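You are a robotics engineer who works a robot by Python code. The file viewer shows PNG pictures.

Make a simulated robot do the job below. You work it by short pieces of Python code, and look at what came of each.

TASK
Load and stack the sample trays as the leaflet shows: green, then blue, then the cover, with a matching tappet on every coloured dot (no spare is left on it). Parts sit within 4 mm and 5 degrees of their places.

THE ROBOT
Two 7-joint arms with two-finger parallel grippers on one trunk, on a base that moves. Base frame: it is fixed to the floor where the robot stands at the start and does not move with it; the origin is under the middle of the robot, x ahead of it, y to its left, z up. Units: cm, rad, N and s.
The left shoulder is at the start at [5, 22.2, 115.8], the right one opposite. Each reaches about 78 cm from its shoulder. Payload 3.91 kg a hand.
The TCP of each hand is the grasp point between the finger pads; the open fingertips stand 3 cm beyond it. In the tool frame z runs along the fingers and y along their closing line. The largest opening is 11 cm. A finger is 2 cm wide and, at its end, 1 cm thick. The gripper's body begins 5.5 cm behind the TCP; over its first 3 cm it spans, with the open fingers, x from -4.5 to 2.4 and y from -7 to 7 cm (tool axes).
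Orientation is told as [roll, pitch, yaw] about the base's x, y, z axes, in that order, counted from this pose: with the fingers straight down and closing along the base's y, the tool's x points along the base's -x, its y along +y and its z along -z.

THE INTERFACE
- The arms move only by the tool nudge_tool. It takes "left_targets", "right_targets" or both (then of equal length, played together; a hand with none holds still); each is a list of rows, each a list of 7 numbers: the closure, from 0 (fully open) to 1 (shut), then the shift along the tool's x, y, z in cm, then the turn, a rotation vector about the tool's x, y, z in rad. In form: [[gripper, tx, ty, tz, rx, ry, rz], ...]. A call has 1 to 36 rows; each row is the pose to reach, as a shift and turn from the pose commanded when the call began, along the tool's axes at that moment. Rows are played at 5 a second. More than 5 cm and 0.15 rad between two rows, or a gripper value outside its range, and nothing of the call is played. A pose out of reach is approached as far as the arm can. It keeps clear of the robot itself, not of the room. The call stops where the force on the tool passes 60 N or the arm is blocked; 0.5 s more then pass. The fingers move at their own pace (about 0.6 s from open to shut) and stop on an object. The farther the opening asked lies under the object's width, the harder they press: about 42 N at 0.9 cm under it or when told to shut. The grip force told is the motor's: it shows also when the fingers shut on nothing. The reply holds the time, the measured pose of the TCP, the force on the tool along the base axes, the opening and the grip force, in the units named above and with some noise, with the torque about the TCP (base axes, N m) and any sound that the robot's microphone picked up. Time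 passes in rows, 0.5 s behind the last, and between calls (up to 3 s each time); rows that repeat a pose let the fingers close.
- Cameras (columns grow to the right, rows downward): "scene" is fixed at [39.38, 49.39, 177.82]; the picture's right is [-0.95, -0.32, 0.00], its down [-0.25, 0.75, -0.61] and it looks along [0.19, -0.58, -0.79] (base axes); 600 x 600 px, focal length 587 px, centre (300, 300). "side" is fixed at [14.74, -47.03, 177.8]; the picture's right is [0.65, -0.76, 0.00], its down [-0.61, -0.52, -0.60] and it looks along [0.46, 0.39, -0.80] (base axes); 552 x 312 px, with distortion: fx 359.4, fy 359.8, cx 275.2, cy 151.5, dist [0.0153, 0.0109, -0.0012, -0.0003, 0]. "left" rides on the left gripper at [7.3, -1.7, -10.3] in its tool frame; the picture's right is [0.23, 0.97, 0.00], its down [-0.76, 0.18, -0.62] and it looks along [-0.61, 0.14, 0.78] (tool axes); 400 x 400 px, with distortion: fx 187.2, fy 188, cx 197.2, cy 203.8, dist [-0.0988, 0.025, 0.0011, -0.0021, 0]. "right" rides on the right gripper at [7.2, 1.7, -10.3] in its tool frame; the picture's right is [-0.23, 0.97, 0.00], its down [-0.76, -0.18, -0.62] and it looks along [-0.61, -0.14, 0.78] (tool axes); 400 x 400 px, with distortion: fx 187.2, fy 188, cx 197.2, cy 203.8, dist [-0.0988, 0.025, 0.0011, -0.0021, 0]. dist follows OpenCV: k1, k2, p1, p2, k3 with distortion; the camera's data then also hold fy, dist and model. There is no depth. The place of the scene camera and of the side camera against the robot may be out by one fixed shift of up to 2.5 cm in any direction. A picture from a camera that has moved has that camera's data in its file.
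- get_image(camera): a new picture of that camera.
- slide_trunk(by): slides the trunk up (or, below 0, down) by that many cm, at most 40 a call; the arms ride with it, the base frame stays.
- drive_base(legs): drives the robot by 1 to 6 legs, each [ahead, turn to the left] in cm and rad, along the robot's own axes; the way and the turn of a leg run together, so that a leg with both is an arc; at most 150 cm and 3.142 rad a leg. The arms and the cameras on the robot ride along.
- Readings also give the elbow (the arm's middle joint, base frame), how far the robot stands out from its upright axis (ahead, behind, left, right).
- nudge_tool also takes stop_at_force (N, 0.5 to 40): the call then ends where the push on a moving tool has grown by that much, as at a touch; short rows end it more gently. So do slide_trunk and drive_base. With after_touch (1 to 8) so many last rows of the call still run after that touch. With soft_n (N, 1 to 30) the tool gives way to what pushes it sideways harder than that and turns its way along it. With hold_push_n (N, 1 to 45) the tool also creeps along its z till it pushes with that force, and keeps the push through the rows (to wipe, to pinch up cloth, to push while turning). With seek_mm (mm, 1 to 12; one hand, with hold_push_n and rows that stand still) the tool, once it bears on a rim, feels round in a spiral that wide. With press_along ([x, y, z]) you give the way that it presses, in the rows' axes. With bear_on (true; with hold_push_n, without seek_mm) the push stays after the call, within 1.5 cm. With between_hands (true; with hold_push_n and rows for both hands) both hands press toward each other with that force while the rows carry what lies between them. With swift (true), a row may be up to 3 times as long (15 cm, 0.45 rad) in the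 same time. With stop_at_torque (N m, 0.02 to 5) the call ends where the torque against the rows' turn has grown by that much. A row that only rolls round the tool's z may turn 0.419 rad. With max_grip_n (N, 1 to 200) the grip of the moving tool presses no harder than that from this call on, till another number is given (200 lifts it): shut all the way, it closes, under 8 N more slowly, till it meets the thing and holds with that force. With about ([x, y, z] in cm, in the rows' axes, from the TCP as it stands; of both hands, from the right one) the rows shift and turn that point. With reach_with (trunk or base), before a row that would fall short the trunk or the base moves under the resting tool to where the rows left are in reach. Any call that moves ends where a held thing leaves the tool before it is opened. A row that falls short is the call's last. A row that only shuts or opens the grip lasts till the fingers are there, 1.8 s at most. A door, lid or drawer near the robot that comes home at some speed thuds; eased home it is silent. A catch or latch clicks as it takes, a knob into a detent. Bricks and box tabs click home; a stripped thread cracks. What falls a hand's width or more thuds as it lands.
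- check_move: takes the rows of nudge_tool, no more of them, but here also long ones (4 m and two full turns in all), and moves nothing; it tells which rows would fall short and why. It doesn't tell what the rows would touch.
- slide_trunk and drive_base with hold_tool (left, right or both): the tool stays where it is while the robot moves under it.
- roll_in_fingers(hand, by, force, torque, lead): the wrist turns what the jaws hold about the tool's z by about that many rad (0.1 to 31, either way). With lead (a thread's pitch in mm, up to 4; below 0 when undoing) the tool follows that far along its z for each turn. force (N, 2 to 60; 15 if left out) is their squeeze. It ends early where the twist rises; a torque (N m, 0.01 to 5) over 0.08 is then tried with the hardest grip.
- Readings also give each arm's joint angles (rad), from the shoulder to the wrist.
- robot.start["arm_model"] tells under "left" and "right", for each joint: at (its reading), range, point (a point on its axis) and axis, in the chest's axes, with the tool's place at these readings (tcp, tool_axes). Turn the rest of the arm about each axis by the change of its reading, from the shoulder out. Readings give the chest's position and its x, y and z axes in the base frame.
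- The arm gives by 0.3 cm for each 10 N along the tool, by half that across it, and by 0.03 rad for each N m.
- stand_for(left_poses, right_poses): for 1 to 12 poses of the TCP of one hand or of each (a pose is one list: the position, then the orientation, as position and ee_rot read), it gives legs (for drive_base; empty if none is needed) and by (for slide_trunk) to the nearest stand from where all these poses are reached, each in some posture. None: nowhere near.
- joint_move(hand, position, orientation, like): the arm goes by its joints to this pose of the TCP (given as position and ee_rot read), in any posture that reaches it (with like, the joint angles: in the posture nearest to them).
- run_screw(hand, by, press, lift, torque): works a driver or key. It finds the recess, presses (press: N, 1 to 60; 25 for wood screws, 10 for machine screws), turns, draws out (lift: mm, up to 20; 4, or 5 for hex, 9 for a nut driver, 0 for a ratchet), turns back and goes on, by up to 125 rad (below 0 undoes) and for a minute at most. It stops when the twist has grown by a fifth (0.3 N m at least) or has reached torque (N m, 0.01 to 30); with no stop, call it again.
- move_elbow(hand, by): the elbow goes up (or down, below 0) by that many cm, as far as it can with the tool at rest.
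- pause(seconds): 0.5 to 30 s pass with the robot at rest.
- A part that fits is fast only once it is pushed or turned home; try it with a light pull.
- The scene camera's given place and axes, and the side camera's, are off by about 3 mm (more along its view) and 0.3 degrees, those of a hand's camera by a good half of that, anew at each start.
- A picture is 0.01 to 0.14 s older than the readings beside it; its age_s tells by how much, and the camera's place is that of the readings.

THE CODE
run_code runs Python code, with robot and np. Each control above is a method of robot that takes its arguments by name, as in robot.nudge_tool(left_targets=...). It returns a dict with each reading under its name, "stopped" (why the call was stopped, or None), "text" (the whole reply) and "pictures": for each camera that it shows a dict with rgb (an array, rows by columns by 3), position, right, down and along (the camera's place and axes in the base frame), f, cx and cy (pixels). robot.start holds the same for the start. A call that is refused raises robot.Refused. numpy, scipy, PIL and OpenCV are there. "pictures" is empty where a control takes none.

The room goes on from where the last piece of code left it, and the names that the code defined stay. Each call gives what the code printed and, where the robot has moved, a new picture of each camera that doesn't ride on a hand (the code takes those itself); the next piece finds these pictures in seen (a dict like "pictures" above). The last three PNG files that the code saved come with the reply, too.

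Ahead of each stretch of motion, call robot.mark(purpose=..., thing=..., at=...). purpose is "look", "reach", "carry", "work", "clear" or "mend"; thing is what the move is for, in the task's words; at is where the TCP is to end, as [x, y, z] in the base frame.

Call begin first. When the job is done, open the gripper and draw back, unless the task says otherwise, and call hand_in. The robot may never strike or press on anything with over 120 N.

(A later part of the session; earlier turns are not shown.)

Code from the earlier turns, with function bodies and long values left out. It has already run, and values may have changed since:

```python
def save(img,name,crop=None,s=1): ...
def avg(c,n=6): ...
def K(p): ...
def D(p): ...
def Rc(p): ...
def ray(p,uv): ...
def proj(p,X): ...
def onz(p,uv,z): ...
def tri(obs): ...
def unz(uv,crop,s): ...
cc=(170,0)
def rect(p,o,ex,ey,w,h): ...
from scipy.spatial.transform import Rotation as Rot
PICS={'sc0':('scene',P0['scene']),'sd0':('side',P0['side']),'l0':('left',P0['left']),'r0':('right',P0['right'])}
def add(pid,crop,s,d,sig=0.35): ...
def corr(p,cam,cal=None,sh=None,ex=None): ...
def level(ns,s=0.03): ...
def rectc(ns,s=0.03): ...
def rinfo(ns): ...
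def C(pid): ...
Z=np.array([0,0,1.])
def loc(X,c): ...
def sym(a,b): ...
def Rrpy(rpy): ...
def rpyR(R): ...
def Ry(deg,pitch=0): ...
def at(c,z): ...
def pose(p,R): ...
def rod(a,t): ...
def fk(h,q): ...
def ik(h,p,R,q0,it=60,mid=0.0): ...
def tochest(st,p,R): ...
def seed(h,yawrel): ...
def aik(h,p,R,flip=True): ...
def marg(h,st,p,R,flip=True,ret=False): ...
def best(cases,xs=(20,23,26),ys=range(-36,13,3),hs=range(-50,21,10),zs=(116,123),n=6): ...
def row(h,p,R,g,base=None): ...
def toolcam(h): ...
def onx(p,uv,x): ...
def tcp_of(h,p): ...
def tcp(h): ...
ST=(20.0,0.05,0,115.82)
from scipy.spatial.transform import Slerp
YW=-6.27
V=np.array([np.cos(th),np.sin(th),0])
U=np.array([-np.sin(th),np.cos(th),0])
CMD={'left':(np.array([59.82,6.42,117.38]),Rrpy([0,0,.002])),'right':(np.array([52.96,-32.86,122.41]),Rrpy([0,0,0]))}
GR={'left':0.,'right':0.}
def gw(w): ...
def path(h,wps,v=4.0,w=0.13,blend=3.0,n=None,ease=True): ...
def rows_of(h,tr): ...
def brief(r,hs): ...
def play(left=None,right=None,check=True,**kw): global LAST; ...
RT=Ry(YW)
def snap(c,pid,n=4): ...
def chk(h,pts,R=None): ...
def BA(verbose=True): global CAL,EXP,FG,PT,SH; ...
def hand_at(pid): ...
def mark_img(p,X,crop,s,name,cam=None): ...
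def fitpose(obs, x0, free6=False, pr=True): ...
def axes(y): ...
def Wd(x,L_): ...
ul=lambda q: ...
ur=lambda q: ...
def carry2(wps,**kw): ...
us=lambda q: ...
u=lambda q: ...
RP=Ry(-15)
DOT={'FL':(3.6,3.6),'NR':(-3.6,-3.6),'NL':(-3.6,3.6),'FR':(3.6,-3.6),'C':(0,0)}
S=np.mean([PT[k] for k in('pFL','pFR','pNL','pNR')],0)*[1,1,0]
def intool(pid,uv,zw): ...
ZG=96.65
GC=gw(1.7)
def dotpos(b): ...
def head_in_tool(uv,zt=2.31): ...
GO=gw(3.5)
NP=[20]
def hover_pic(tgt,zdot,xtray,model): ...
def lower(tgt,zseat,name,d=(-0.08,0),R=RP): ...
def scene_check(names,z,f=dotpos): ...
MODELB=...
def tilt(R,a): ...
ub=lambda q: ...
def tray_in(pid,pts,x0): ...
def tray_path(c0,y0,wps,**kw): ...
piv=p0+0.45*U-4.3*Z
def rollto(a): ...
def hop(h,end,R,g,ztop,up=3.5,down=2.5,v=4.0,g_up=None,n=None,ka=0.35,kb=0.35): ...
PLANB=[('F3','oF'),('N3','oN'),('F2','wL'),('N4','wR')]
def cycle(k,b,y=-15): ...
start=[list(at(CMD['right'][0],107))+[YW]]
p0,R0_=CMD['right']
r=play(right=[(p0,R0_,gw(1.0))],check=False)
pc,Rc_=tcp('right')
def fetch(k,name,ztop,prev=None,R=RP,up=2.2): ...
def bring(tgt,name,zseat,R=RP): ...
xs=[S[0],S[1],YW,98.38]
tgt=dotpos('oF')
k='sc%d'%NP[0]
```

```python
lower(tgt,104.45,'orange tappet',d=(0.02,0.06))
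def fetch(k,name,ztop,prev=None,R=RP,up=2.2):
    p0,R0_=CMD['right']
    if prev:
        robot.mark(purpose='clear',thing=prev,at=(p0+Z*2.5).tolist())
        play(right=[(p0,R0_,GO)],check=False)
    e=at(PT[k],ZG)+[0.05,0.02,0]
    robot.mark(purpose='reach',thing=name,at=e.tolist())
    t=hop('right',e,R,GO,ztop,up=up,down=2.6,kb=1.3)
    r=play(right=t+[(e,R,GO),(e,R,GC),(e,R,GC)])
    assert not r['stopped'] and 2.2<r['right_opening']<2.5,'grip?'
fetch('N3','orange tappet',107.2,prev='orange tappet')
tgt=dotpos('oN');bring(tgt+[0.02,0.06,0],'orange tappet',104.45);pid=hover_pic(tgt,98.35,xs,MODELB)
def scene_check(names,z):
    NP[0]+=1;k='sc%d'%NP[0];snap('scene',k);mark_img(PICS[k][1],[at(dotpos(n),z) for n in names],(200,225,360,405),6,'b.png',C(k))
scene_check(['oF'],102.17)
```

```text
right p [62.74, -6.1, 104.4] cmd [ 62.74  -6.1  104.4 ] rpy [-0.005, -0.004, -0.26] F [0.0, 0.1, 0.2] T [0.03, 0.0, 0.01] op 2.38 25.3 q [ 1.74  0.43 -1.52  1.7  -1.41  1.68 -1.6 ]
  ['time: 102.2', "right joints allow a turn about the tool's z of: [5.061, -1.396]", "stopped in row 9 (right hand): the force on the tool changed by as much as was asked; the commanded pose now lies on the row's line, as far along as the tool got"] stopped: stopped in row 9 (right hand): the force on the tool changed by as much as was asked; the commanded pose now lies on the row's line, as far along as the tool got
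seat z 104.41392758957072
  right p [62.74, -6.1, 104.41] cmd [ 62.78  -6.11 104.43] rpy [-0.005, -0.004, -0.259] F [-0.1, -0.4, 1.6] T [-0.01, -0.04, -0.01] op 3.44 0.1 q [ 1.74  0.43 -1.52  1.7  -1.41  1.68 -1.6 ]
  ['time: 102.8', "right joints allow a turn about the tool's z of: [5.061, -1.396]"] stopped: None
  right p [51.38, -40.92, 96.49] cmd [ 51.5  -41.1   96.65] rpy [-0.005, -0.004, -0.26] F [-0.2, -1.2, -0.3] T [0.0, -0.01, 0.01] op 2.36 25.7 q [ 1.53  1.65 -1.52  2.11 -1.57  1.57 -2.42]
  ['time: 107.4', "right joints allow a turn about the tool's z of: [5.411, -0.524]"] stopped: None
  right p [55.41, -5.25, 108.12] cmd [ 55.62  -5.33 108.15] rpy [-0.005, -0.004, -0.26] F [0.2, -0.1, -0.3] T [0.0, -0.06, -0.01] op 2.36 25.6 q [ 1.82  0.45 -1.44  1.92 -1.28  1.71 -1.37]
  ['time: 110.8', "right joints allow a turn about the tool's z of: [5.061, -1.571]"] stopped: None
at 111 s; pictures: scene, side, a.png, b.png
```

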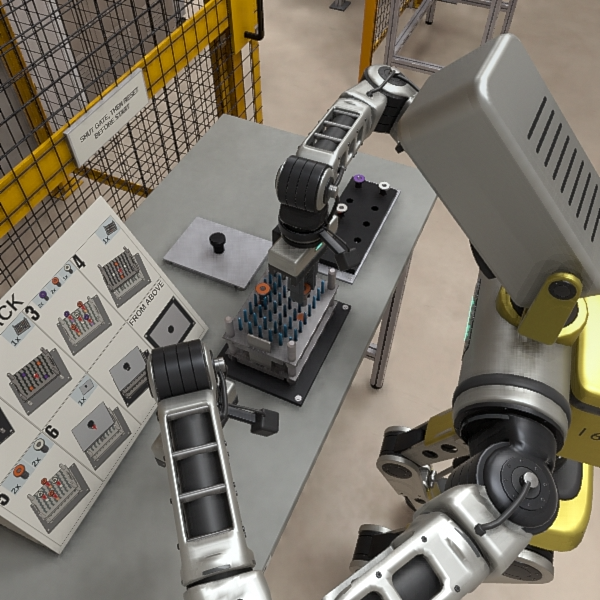

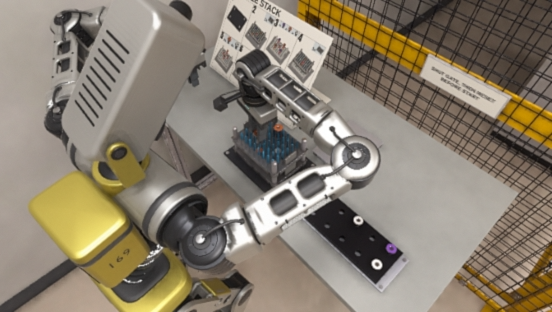

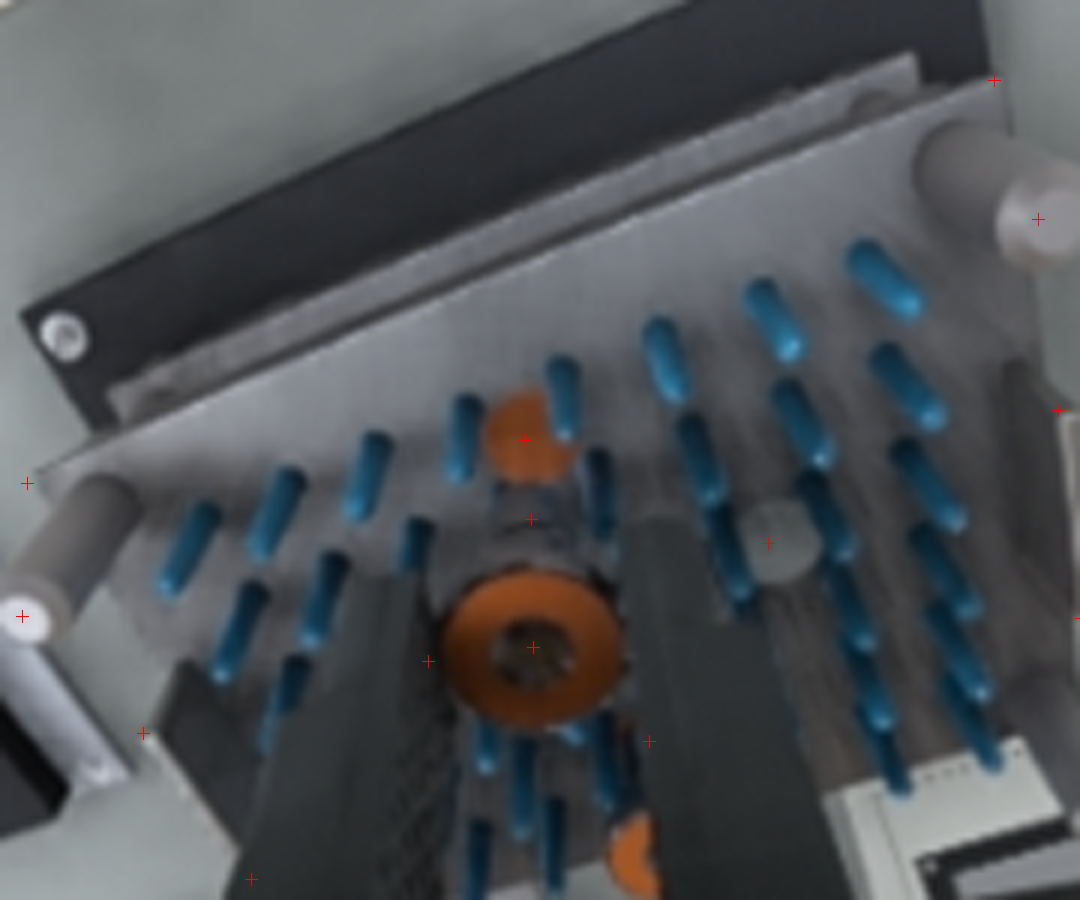

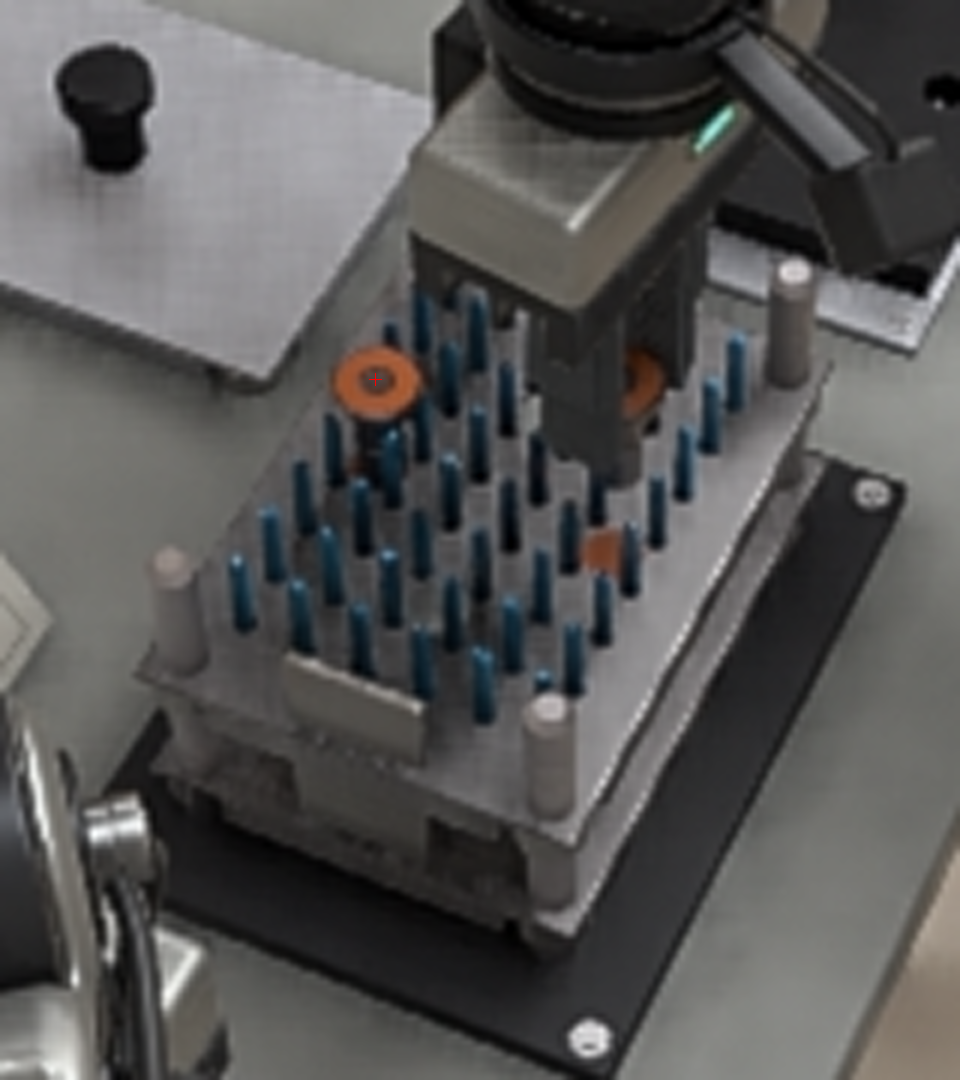

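```python
lower(tgt,104.42,'orange tappet',d=(-0.03,0.06))
fetch('F2','white tappet',107.2,prev='orange tappet')
tgt=dotpos('wL');bring(tgt+[0.0,0.06,0],'white tappet',104.45);pid=hover_pic(tgt,98.35,xs,MODELB)
scene_check(['oF','oN'],102.17)
```

```text
right p [55.63, -5.32, 104.41] cmd [ 55.63  -5.32 104.41] rpy [-0.005, -0.004, -0.259] F [-0.2, -0.4, -0.4] T [0.01, -0.02, 0.01] op 2.36 25.5 q [ 1.77  0.46 -1.51  1.96 -1.35  1.64 -1.36]
  ['time: 113.5', "right joints allow a turn about the tool's z of: [5.061, -1.571]", "stopped in row 9 (right hand): the force on the tool changed by as much as was asked; the commanded pose now lies on the row's line, as far along as the tool got"] stopped: stopped in row 9 (right hand): the force on the tool changed by as much as was asked; the commanded pose now lies on the row's line, as far along as the tool got
seat z 104.34716847274005
  right p [55.62, -5.33, 104.43] cmd [ 55.57  -5.33 104.38] rpy [-0.005, -0.004, -0.259] F [0.1, -0.2, 1.2] T [0.03, 0.0, 0.03] op 3.42 0.0 q [ 1.77  0.46 -1.51  1.96 -1.35  1.64 -1.36]
  ['time: 114.0', "right joints allow a turn about the tool's z of: [5.061, -1.571]"] stopped: None
  right p [57.48, -36.84, 96.57] cmd [ 57.59 -36.73  96.65] rpy [-0.005, -0.003, -0.26] F [-0.4, 0.4, 0.0] T [0.0, 0.0, -0.03] op 2.35 25.3 q [ 1.53  1.38 -1.52  1.98 -1.58  1.59 -2.29]
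  ['time: 118.3', "right joints allow a turn about the tool's z of: [5.236, -0.698]"] stopped: None
  right p [59.43, -1.99, 107.95] cmd [ 59.58  -2.14 108.15] rpy [-0.005, -0.003, -0.26] F [0.5, -0.4, -0.6] T [-0.01, -0.04, -0.02] op 2.35 25.4 q [ 1.82  0.32 -1.47  1.69 -1.31  1.72 -1.47]
  ['time: 121.6', "right joints allow a turn about the tool's z of: [5.061, -1.571]"] stopped: None
at 122 s; pictures: scene, side, a.png, b.png
```

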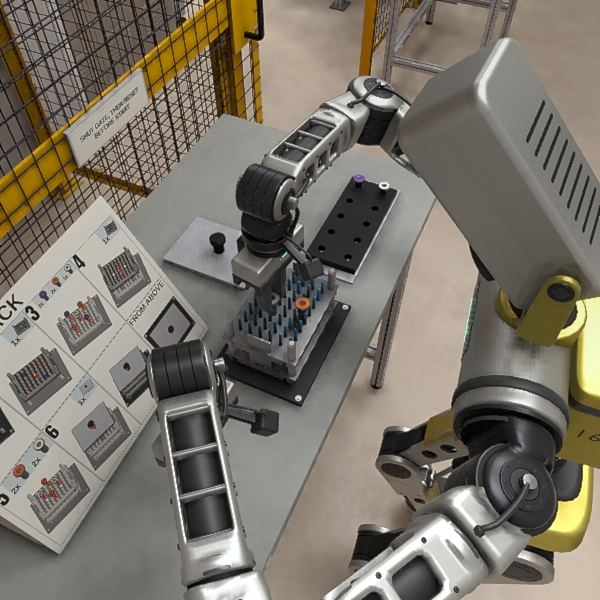

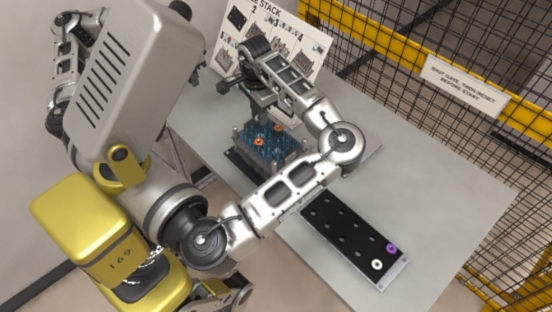

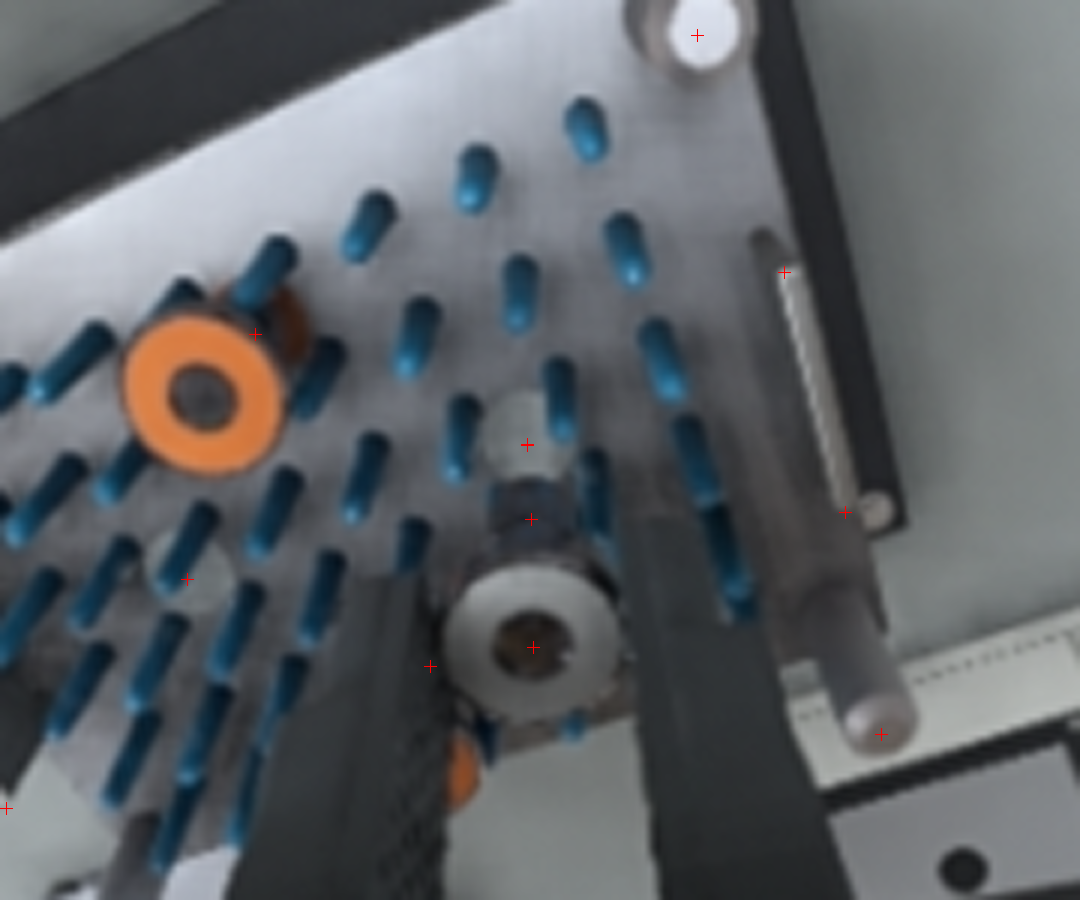

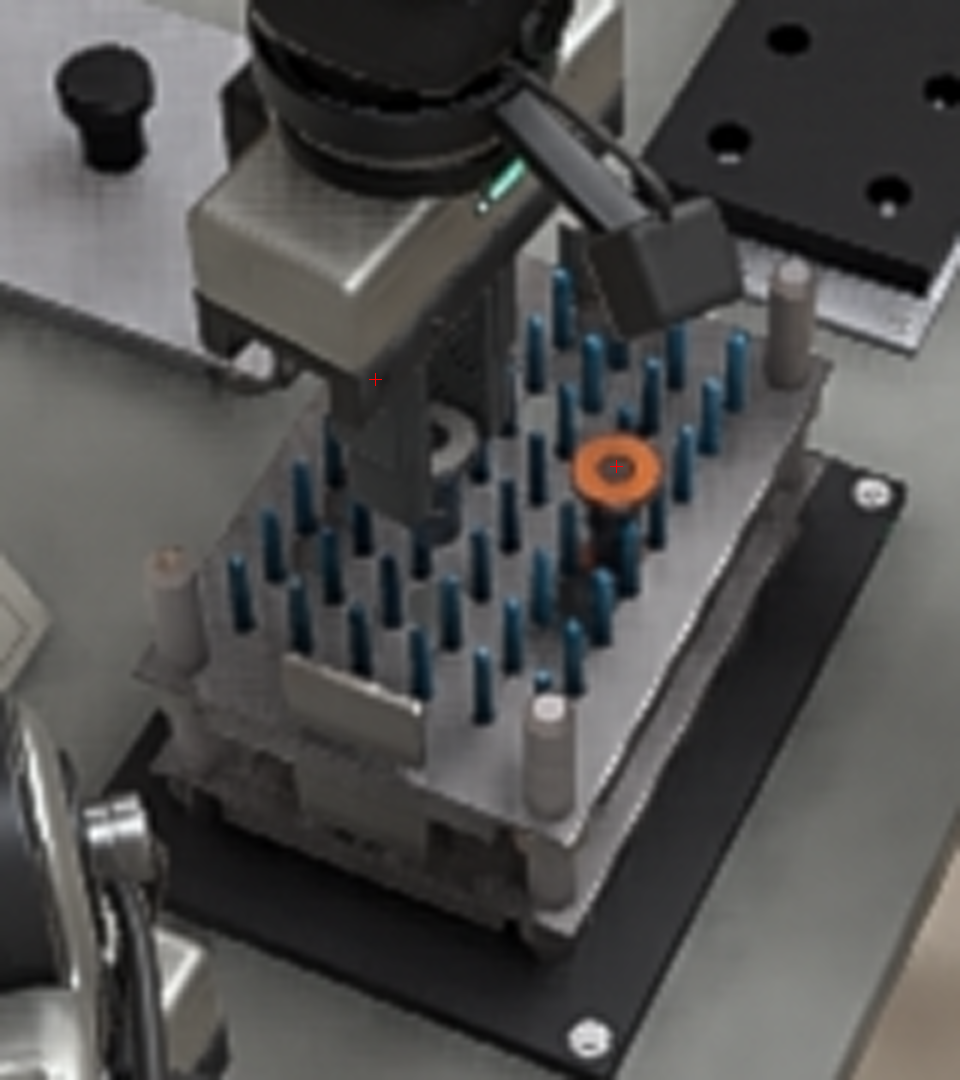

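```python
lower(tgt,104.42,'white tappet',d=(0.01,0.03))
c=chk('right',[list(at(CMD['right'][0],107.2))+[-15],list(at(PT['N4'],107.2)+[2.5,10,0])+[-15]]+cycle('N4','wR'));print(c)
assert 'short' not in c
fetch('N4','white tappet',107.2,prev='white tappet')
tgt=dotpos('wR');bring(tgt+[0.0,0.05,0],'white tappet',104.45);pid=hover_pic(tgt,98.35,xs,MODELB)
scene_check(['oF','oN','wL'],102.17)
```

```text
right p [59.52, -2.1, 104.55] cmd [ 59.52  -2.1  104.55] rpy [-0.005, -0.004, -0.259] F [0.5, -0.2, 0.6] T [-0.03, 0.0, -0.02] op 2.35 25.7 q [ 1.77  0.34 -1.53  1.74 -1.37  1.65 -1.46]
  ['time: 124.3', "right joints allow a turn about the tool's z of: [5.061, -1.571]", "stopped in row 9 (right hand): the force on the tool changed by as much as was asked; the commanded pose now lies on the row's line, as far along as the tool got"] stopped: stopped in row 9 (right hand): the force on the tool changed by as much as was asked; the commanded pose now lies on the row's line, as far along as the tool got
seat z 104.47623215145786
every row is in reach
  right p [59.5, -2.06, 104.54] cmd [ 59.59  -2.17 104.45] rpy [-0.005, -0.004, -0.26] F [-0.1, 0.2, -0.1] T [-0.02, -0.02, -0.02] op 3.47 0.0 q [ 1.77  0.33 -1.53  1.74 -1.37  1.65 -1.46]
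  ['time: 125.0', "right joints allow a turn about the tool's z of: [5.061, -1.571]"] stopped: None
  right p [50.84, -45.98, 96.51] cmd [ 50.95 -46.04  96.65] rpy [-0.005, -0.003, -0.26] F [0.0, 0.0, -0.2] T [0.0, 0.04, -0.01] op 2.37 24.8 q [ 1.53  1.72 -1.51  2.   -1.56  1.58 -2.6 ]
  ['time: 129.9', "right joints allow a turn about the tool's z of: [5.585, -0.349]"] stopped: None
  right p [58.65, -9.28, 108.23] cmd [ 58.79  -9.31 108.15] rpy [-0.005, -0.003, -0.26] F [-0.7, 0.2, -0.4] T [-0.02, 0.05, -0.02] op 2.37 25.4 q [ 1.81  0.56 -1.45  1.87 -1.3   1.74 -1.54]
  ['time: 133.4', "right joints allow a turn about the tool's z of: [5.061, -1.396]"] stopped: None
at 133 s; pictures: scene, side, a.png, b.png
```

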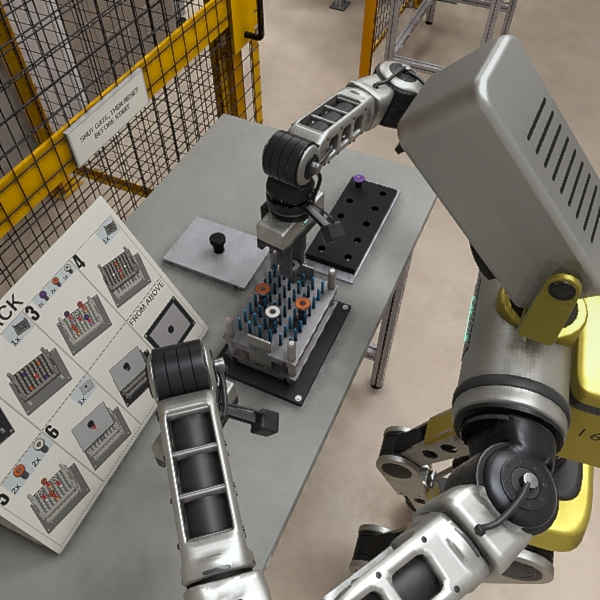

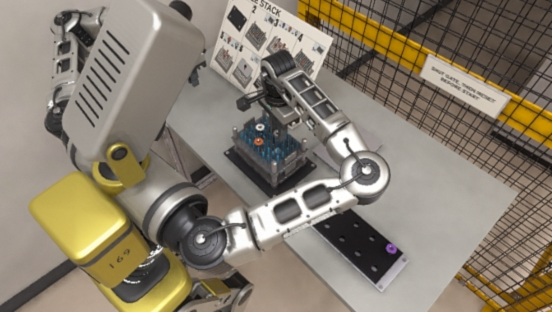

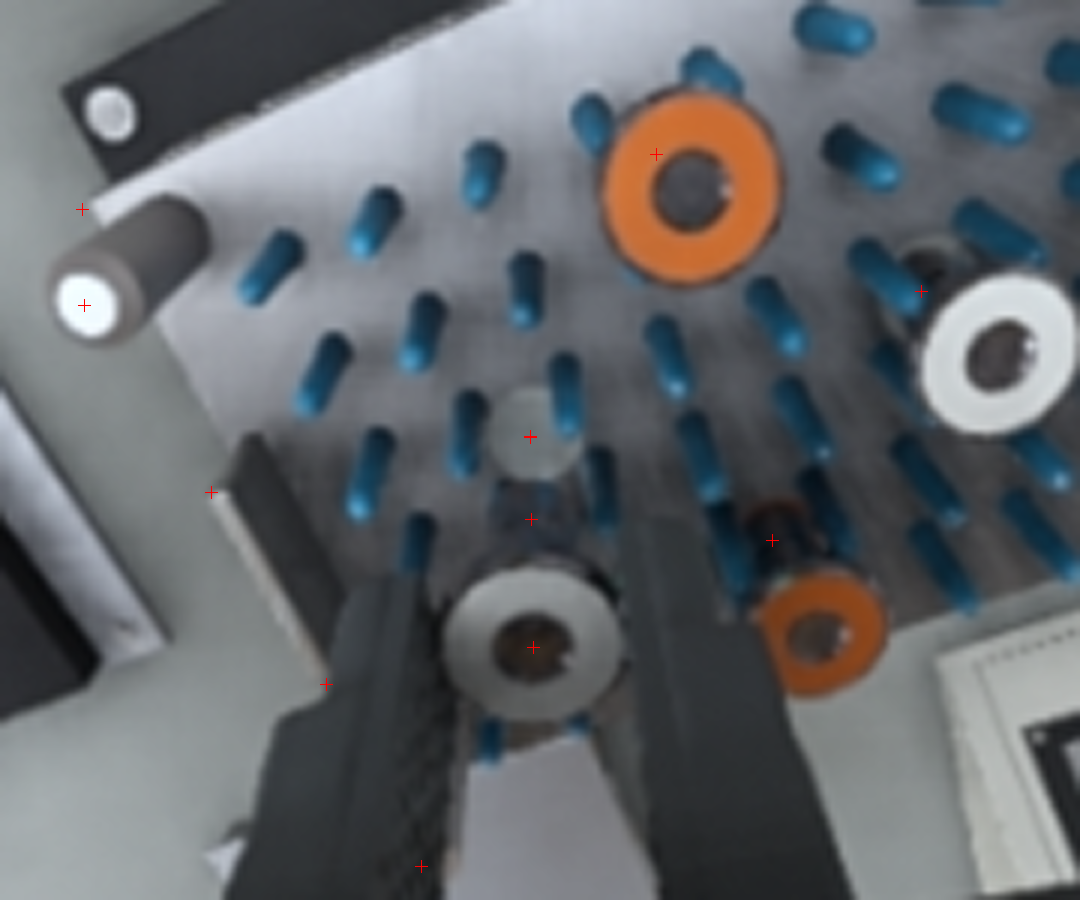

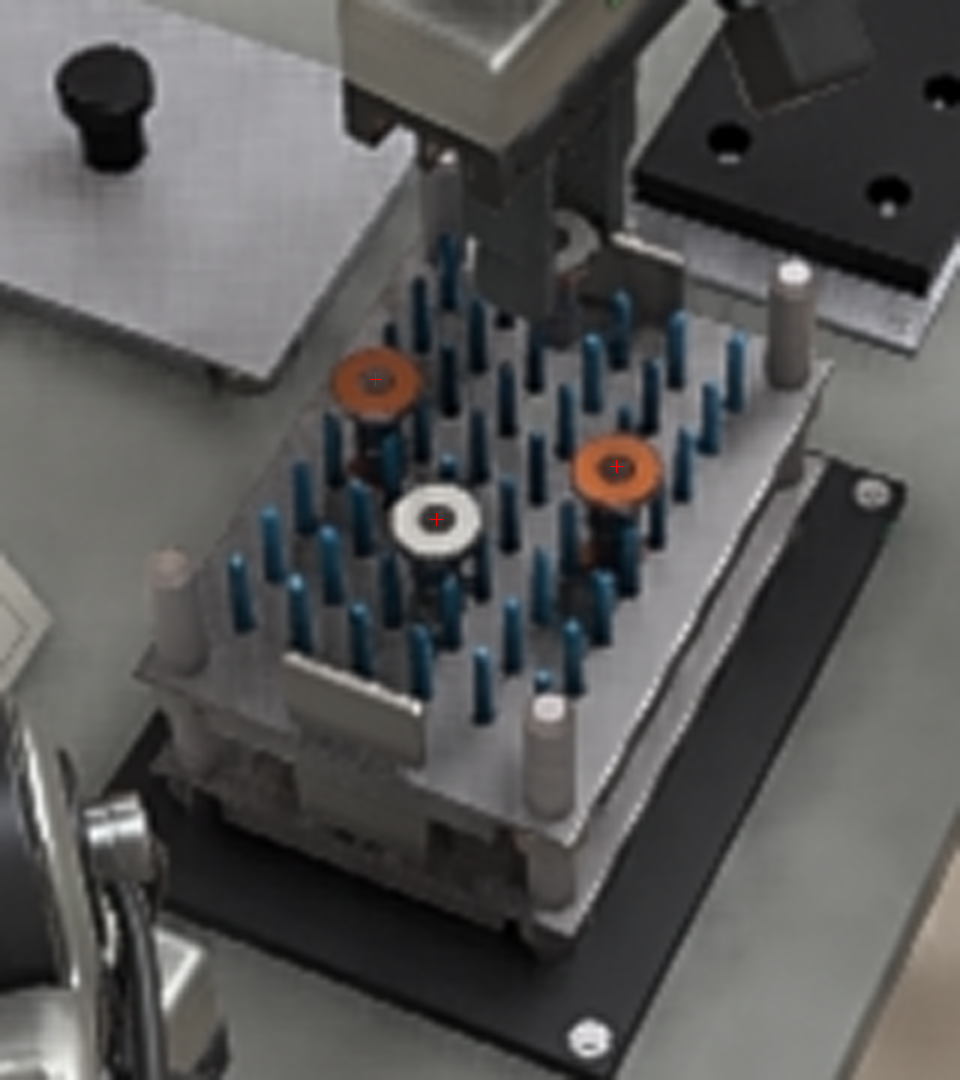

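```python
sc,sd,r1,l1=C('sc0'),C('sd0'),C('r1'),C('l1')
u5=lambda q:unz(q,(155,205),5);u35=lambda q:unz(q,(0,0),3.5)
CV,CU=6.42,8.92
ob=[(sc,(CV,CU,0),u5((216,58))),(sc,(CV,-CU,0),u5((597,189))),(sc,(-CV,-CU,0),u5((447,415))),(sc,(-CV,CU,0),u5((41,268))),
(sd,(-CV,CU,0),unz((723,484),cc,4)),(sd,(CV,CU,0),unz((851,574),cc,4)),(sd,(CV,-CU,0),unz((698,704),cc,4)),(r1,(CV,-CU,0),u35((833,575))),(r1,(CV,CU,0),u35((831,751))),(l1,(CV,-CU,0),u35((88,417))),(l1,(-CV,-CU,0),u35((321,486)))]
xc=fitpose(ob,[77.7,-20.6,-96.3,91.1]);print(PT['knob'])
k='sc%d'%NP[0]
im=PICS[k][1]['rgb'].astype(float);p=dict(PICS[k][1]);p['rgb']=(255*(im/255)**0.5).astype(np.uint8)
kc=np.array([xc[0],xc[1],0])
pts=[at(kc,z)+rad*np.array([np.cos(a),np.sin(a),0]) for z,rad in((94.75,1.5),(xc[3],1.0)) for a in np.arange(0,6.28,0.785)]
mark_img(p,pts,(200,225,235,260),24,'a.png',C(k))
mark_img(PICS[k][1],Wd(xc,[(a*CV,b*CU,0) for a in(1,-1) for b in(1,-1)]),(155,205,285,300),8,'b.png',C(k))
```

```text
pose [ 77.81 -20.79 -96.8   90.95] res [[-0.6, 0.1], [0.1, 0.6], [-0.5, 0.6], [0.2, -0.1], [-0.2, -0.4], [0.3, 0.3], [-0.1, 1.3], [0.6, -0.4], [-0.3, 2.9], [0.1, -0.6], [-0.7, -0.4]]
[ 77.75 -20.75  94.72]
at 133 s; pictures: a.png, b.png
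```

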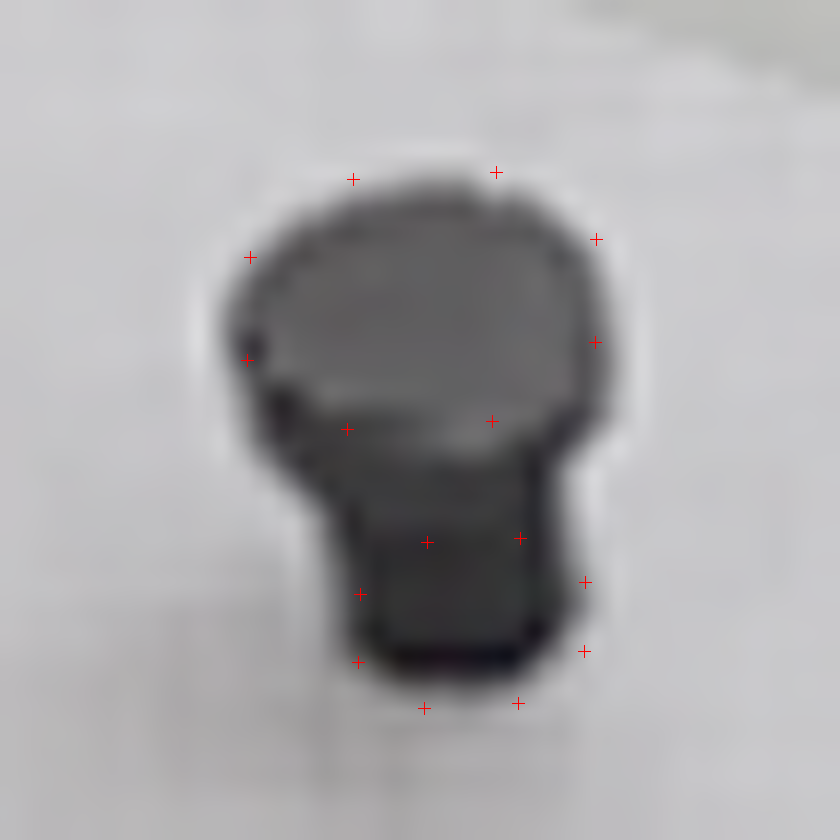

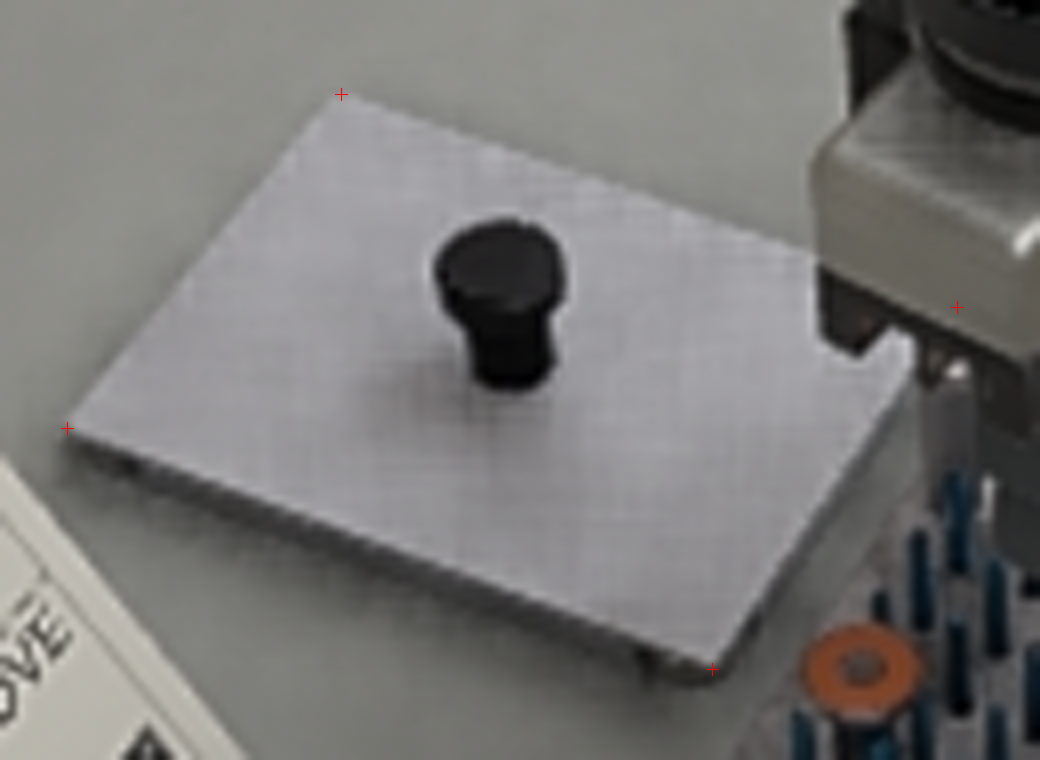

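```python
lower(tgt,104.42,'white tappet',d=(-0.04,0.09))
KC=np.array([77.79,-20.78,0]);YC=-96.4;RK=Ry(YC)
c=chk('right',[list(at(CMD['right'][0],107.2))+[-15],list(at(KC,104))+[YC],list(at(KC,95.4))+[YC],list(at(KC,110))+[YC],list(at(S,110))+[YW],list(at(S,107))+[YW],list(at(S,115))+[YW]]);print(c)
assert 'short' not in c
p0,R0_=CMD['right']
robot.mark(purpose='clear',thing='white tappet',at=(p0+Z*2.5).tolist())
play(right=[(p0,R0_,GO)],check=False)
robot.mark(purpose='reach',thing='cover',at=at(KC,95.4).tolist())
t=hop('right',at(KC,99.5),RK,gw(4.8),107.3,up=2.4,down=0,kb=0.8)
print(np.array([q[0] for q in t]))
play(right=t)
scene_check(['oF','oN','wL','wR'],102.17)
snap('right','rK0')
MC=[(a*CV,b*CU,0) for a in(1,-1) for b in(1,-1)]
xc=[KC[0],KC[1],YC,91.1]
mark_img(PICS['rK0'][1],list(Wd(xc,MC))+[at(KC,94.68),at(KC,91.1)],(0,0,400,260),3.5,'a.png',C('rK0'))
```

```text
right p [58.72, -9.1, 104.4] cmd [ 58.72  -9.1  104.4 ] rpy [-0.005, -0.003, -0.26] F [0.2, 0.3, 0.0] T [-0.04, 0.0, 0.0] op 2.37 25.4 q [ 1.74  0.57 -1.49  1.91 -1.38  1.68 -1.52]
  ['time: 136.1', "right joints allow a turn about the tool's z of: [5.061, -1.396]", "stopped in row 9 (right hand): the force on the tool changed by as much as was asked; the commanded pose now lies on the row's line, as far along as the tool got"] stopped: stopped in row 9 (right hand): the force on the tool changed by as much as was asked; the commanded pose now lies on the row's line, as far along as the tool got
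seat z 104.37032579871742
every row is in reach
  right p [58.72, -9.1, 104.4] cmd [ 58.75  -9.27 104.4 ] rpy [-0.005, -0.003, -0.259] F [0.9, 0.9, 0.3] T [0.0, 0.0, -0.02] op 3.48 0.4 q [ 1.74  0.57 -1.49  1.91 -1.38  1.68 -1.52]
  ['time: 136.7', "right joints allow a turn about the tool's z of: [5.061, -1.396]"] stopped: None
[[ 58.75  -9.27 105.24]
 [ 58.75  -9.27 106.8 ]
 [ 59.36  -9.64 107.3 ]
 [ 60.74 -10.47 107.3 ]
 [ 62.46 -11.51 107.3 ]
 [ 64.18 -12.55 107.3 ]
 [ 65.9  -13.59 107.3 ]
 [ 67.63 -14.63 107.3 ]
 [ 69.35 -15.68 107.3 ]
 [ 71.07 -16.72 107.29]
 [ 72.79 -17.76 106.46]
 [ 74.52 -18.8  104.28]
 [ 76.24 -19.84 101.76]
 [ 77.36 -20.52 100.13]
 [ 77.79 -20.78  99.5 ]]
  right p [77.71, -20.8, 99.55] cmd [ 77.79 -20.78  99.5 ] rpy [0.003, -0.003, -1.686] F [0.9, 0.3, 0.0] T [0.03, -0.01, 0.01] op 4.76 0.1 q [ 1.64  0.48 -1.6   1.04 -1.52  1.61 -0.9 ]
  ['time: 140.2', "right joints allow a turn about the tool's z of: [3.84, -2.094]"] stopped: None
at 140 s; pictures: scene, side, b.png, a.png
```

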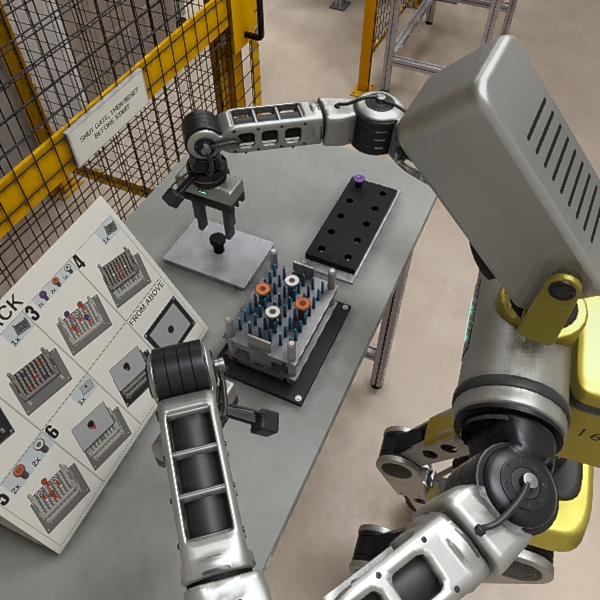

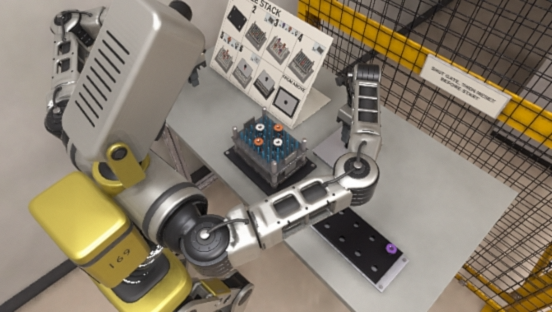

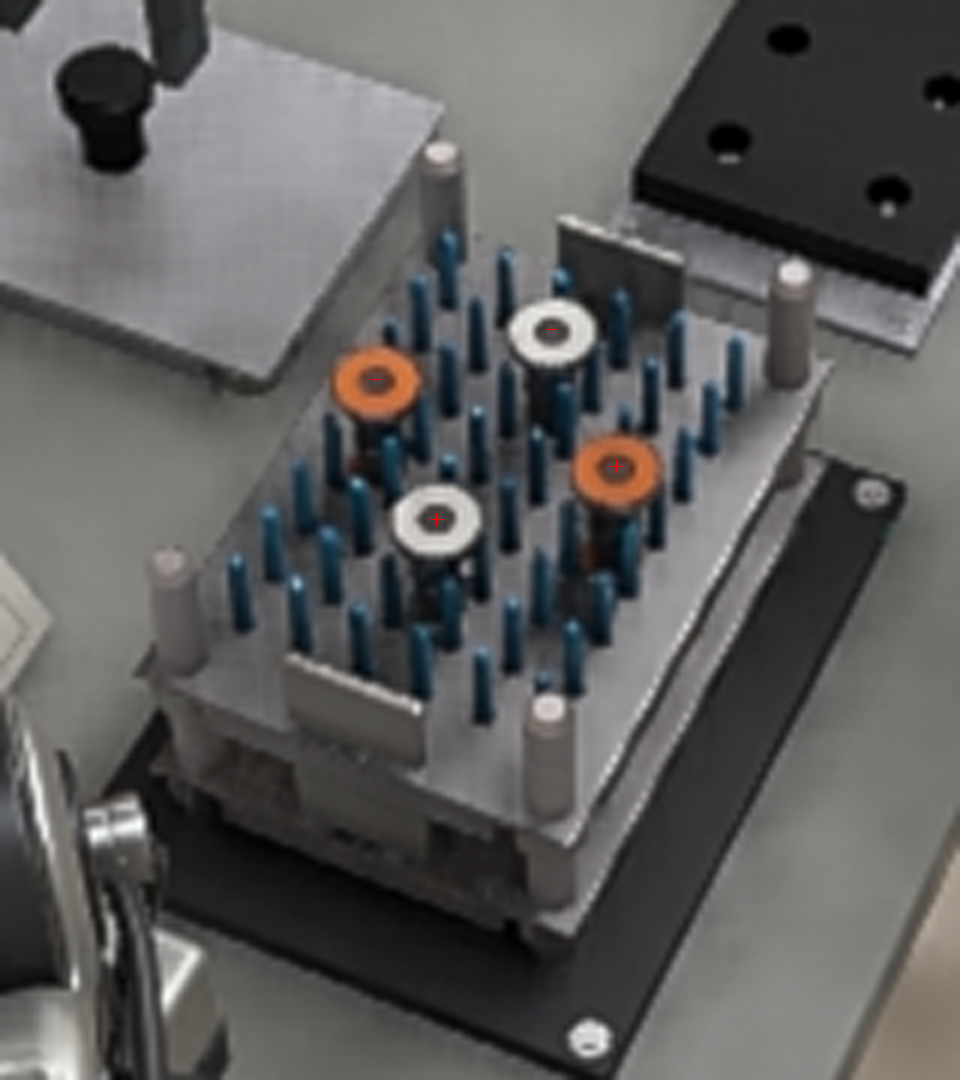

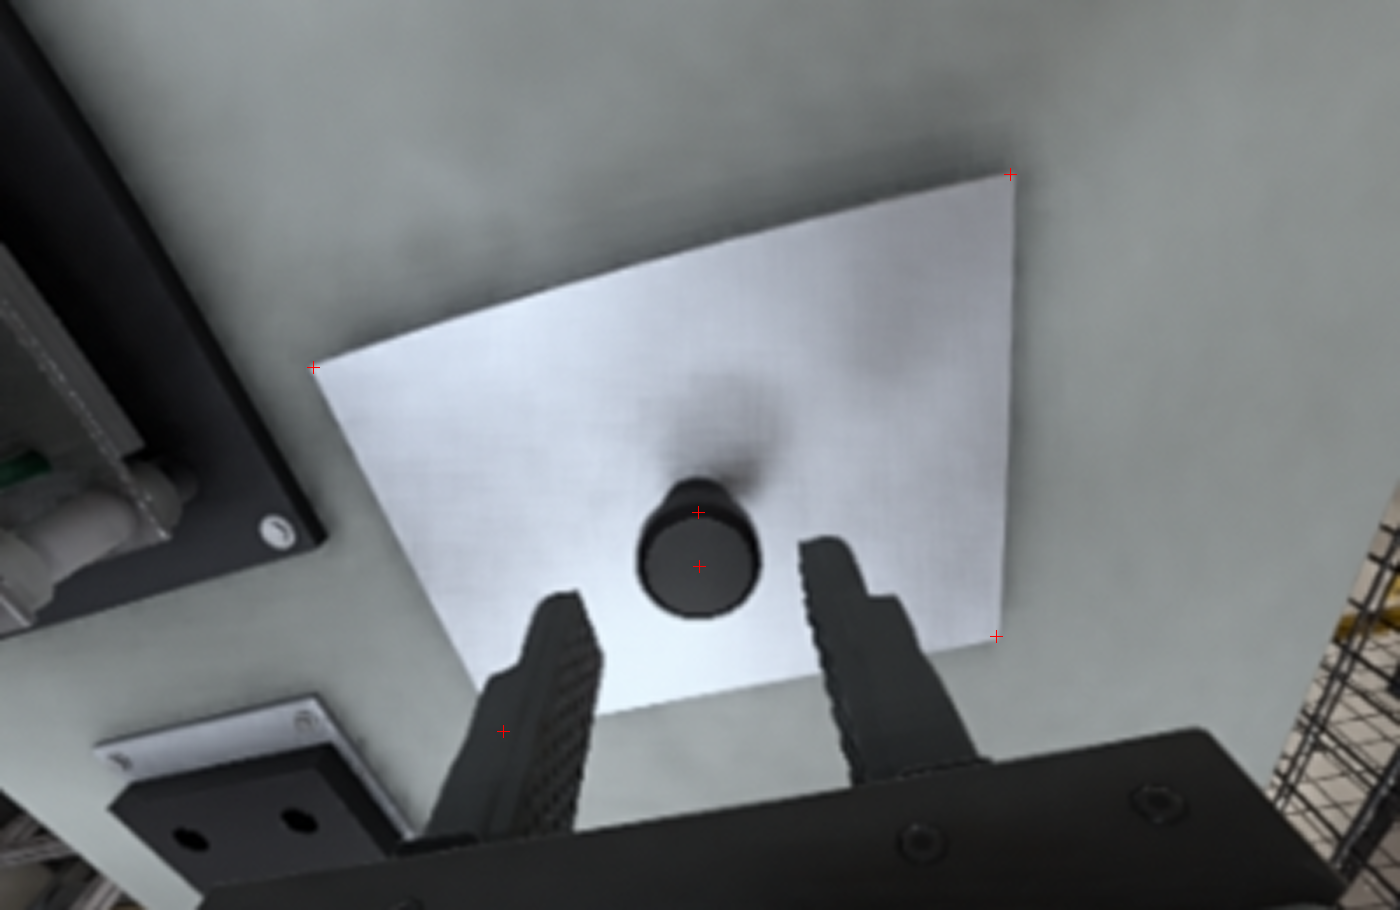

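```python
e=at(KC,95.4)+[0.03,0,0]
robot.mark(purpose='reach',thing='cover',at=e.tolist())
r=play(right=[(e+Z*dz,RK,gw(w)) for dz,w in((2.9,4.6),(1.4,4.4),(0.35,4.1),(0,4.0),(0,4.0))]+[(e,RK,1.0)]*2)
assert not r['stopped'] and 2.5<r['right_opening']<3.3
snap('right','rK1')
robot.mark(purpose='carry',thing='cover',at=at(S,107.2).tolist())
Sc=S+[0.04,0.04,0]
t=path('right',[(at(e,110.2),RK,1.0),(at(Sc,110.2),RT,1.0),(at(Sc,108.7),RT,1.0)],v=2.8,w=0.11,blend=2.5)
print(np.array([list(q[0])+[np.degrees(rpyR(q[1])[2])] for q in t]))
r=play(right=t+[t[-1]])
snap('right','rK2');snap('scene','scK2');snap('side','sdK2')
xk=[Sc[0],Sc[1],YW,91.1+108.7-95.4]
mark_img(PICS['rK1'][1],list(Wd(xc,MC)),(0,0,400,260),3,'c.png',C('rK1'))
mark_img(PICS['rK2'][1],list(Wd(xk,MC))+[PT['sNR'],PT['sNL']],(0,0,400,260),3,'a.png',C('rK2'))
mark_img(PICS['scK2'][1],Wd(xk,MC),(200,225,360,405),6,'b.png',C('scK2'))
```

```text
right p [77.78, -20.71, 95.52] cmd [ 77.82 -20.78  95.4 ] rpy [0.004, -0.001, -1.686] F [-0.8, 0.1, -0.6] T [0.09, -0.19, 0.02] op 3.12 42.0 q [ 1.58  0.49 -1.61  1.05 -1.55  1.53 -0.9 ]
  ['time: 142.0', "right joints allow a turn about the tool's z of: [3.84, -2.094]"] stopped: None
[[ 77.82 -20.78  96.47 -96.4 ]
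 [ 77.82 -20.78  98.6  -96.4 ]
 [ 77.82 -20.78 101.27 -96.4 ]
 [ 77.82 -20.78 103.94 -96.4 ]
 [ 77.82 -20.78 106.61 -96.4 ]
 [ 77.7  -20.69 109.03 -96.4 ]
 [ 76.98 -20.1  110.14 -92.45]
 [ 75.76 -19.12 110.2  -86.44]
 [ 74.52 -18.11 110.2  -80.43]
 [ 73.28 -17.11 110.2  -74.42]
 [ 72.04 -16.11 110.2  -68.41]
 [ 70.8  -15.11 110.2  -62.4 ]
 [ 69.56 -14.1  110.2  -56.39]
 [ 68.32 -13.1  110.2  -50.38]
 [ 67.08 -12.1  110.2  -44.37]
 [ 65.84 -11.09 110.2  -38.36]
 [ 64.6  -10.09 110.2  -32.34]
 [ 63.36  -9.09 110.2  -26.33]
 [ 62.12  -8.08 110.2  -20.32]
 [ 60.88  -7.08 110.2  -14.31]
 [ 59.64  -6.08 110.2   -8.3 ]
 [ 59.22  -5.74 109.37  -6.27]
 [ 59.22  -5.74 108.7   -6.27]]
  right p [59.22, -5.7, 108.78] cmd [ 59.22  -5.74 108.7 ] rpy [-0.001, -0.001, -0.106] F [-0.4, -0.1, -3.0] T [0.02, 0.0, 0.02] op 3.12 42.0 q [ 1.85  0.44 -1.49  1.78 -1.28  1.71 -1.66]
  ['time: 147.0', "right joints allow a turn about the tool's z of: [5.236, -1.396]"] stopped: None
at 147 s; pictures: scene, side, c.png, a.png, b.png
```

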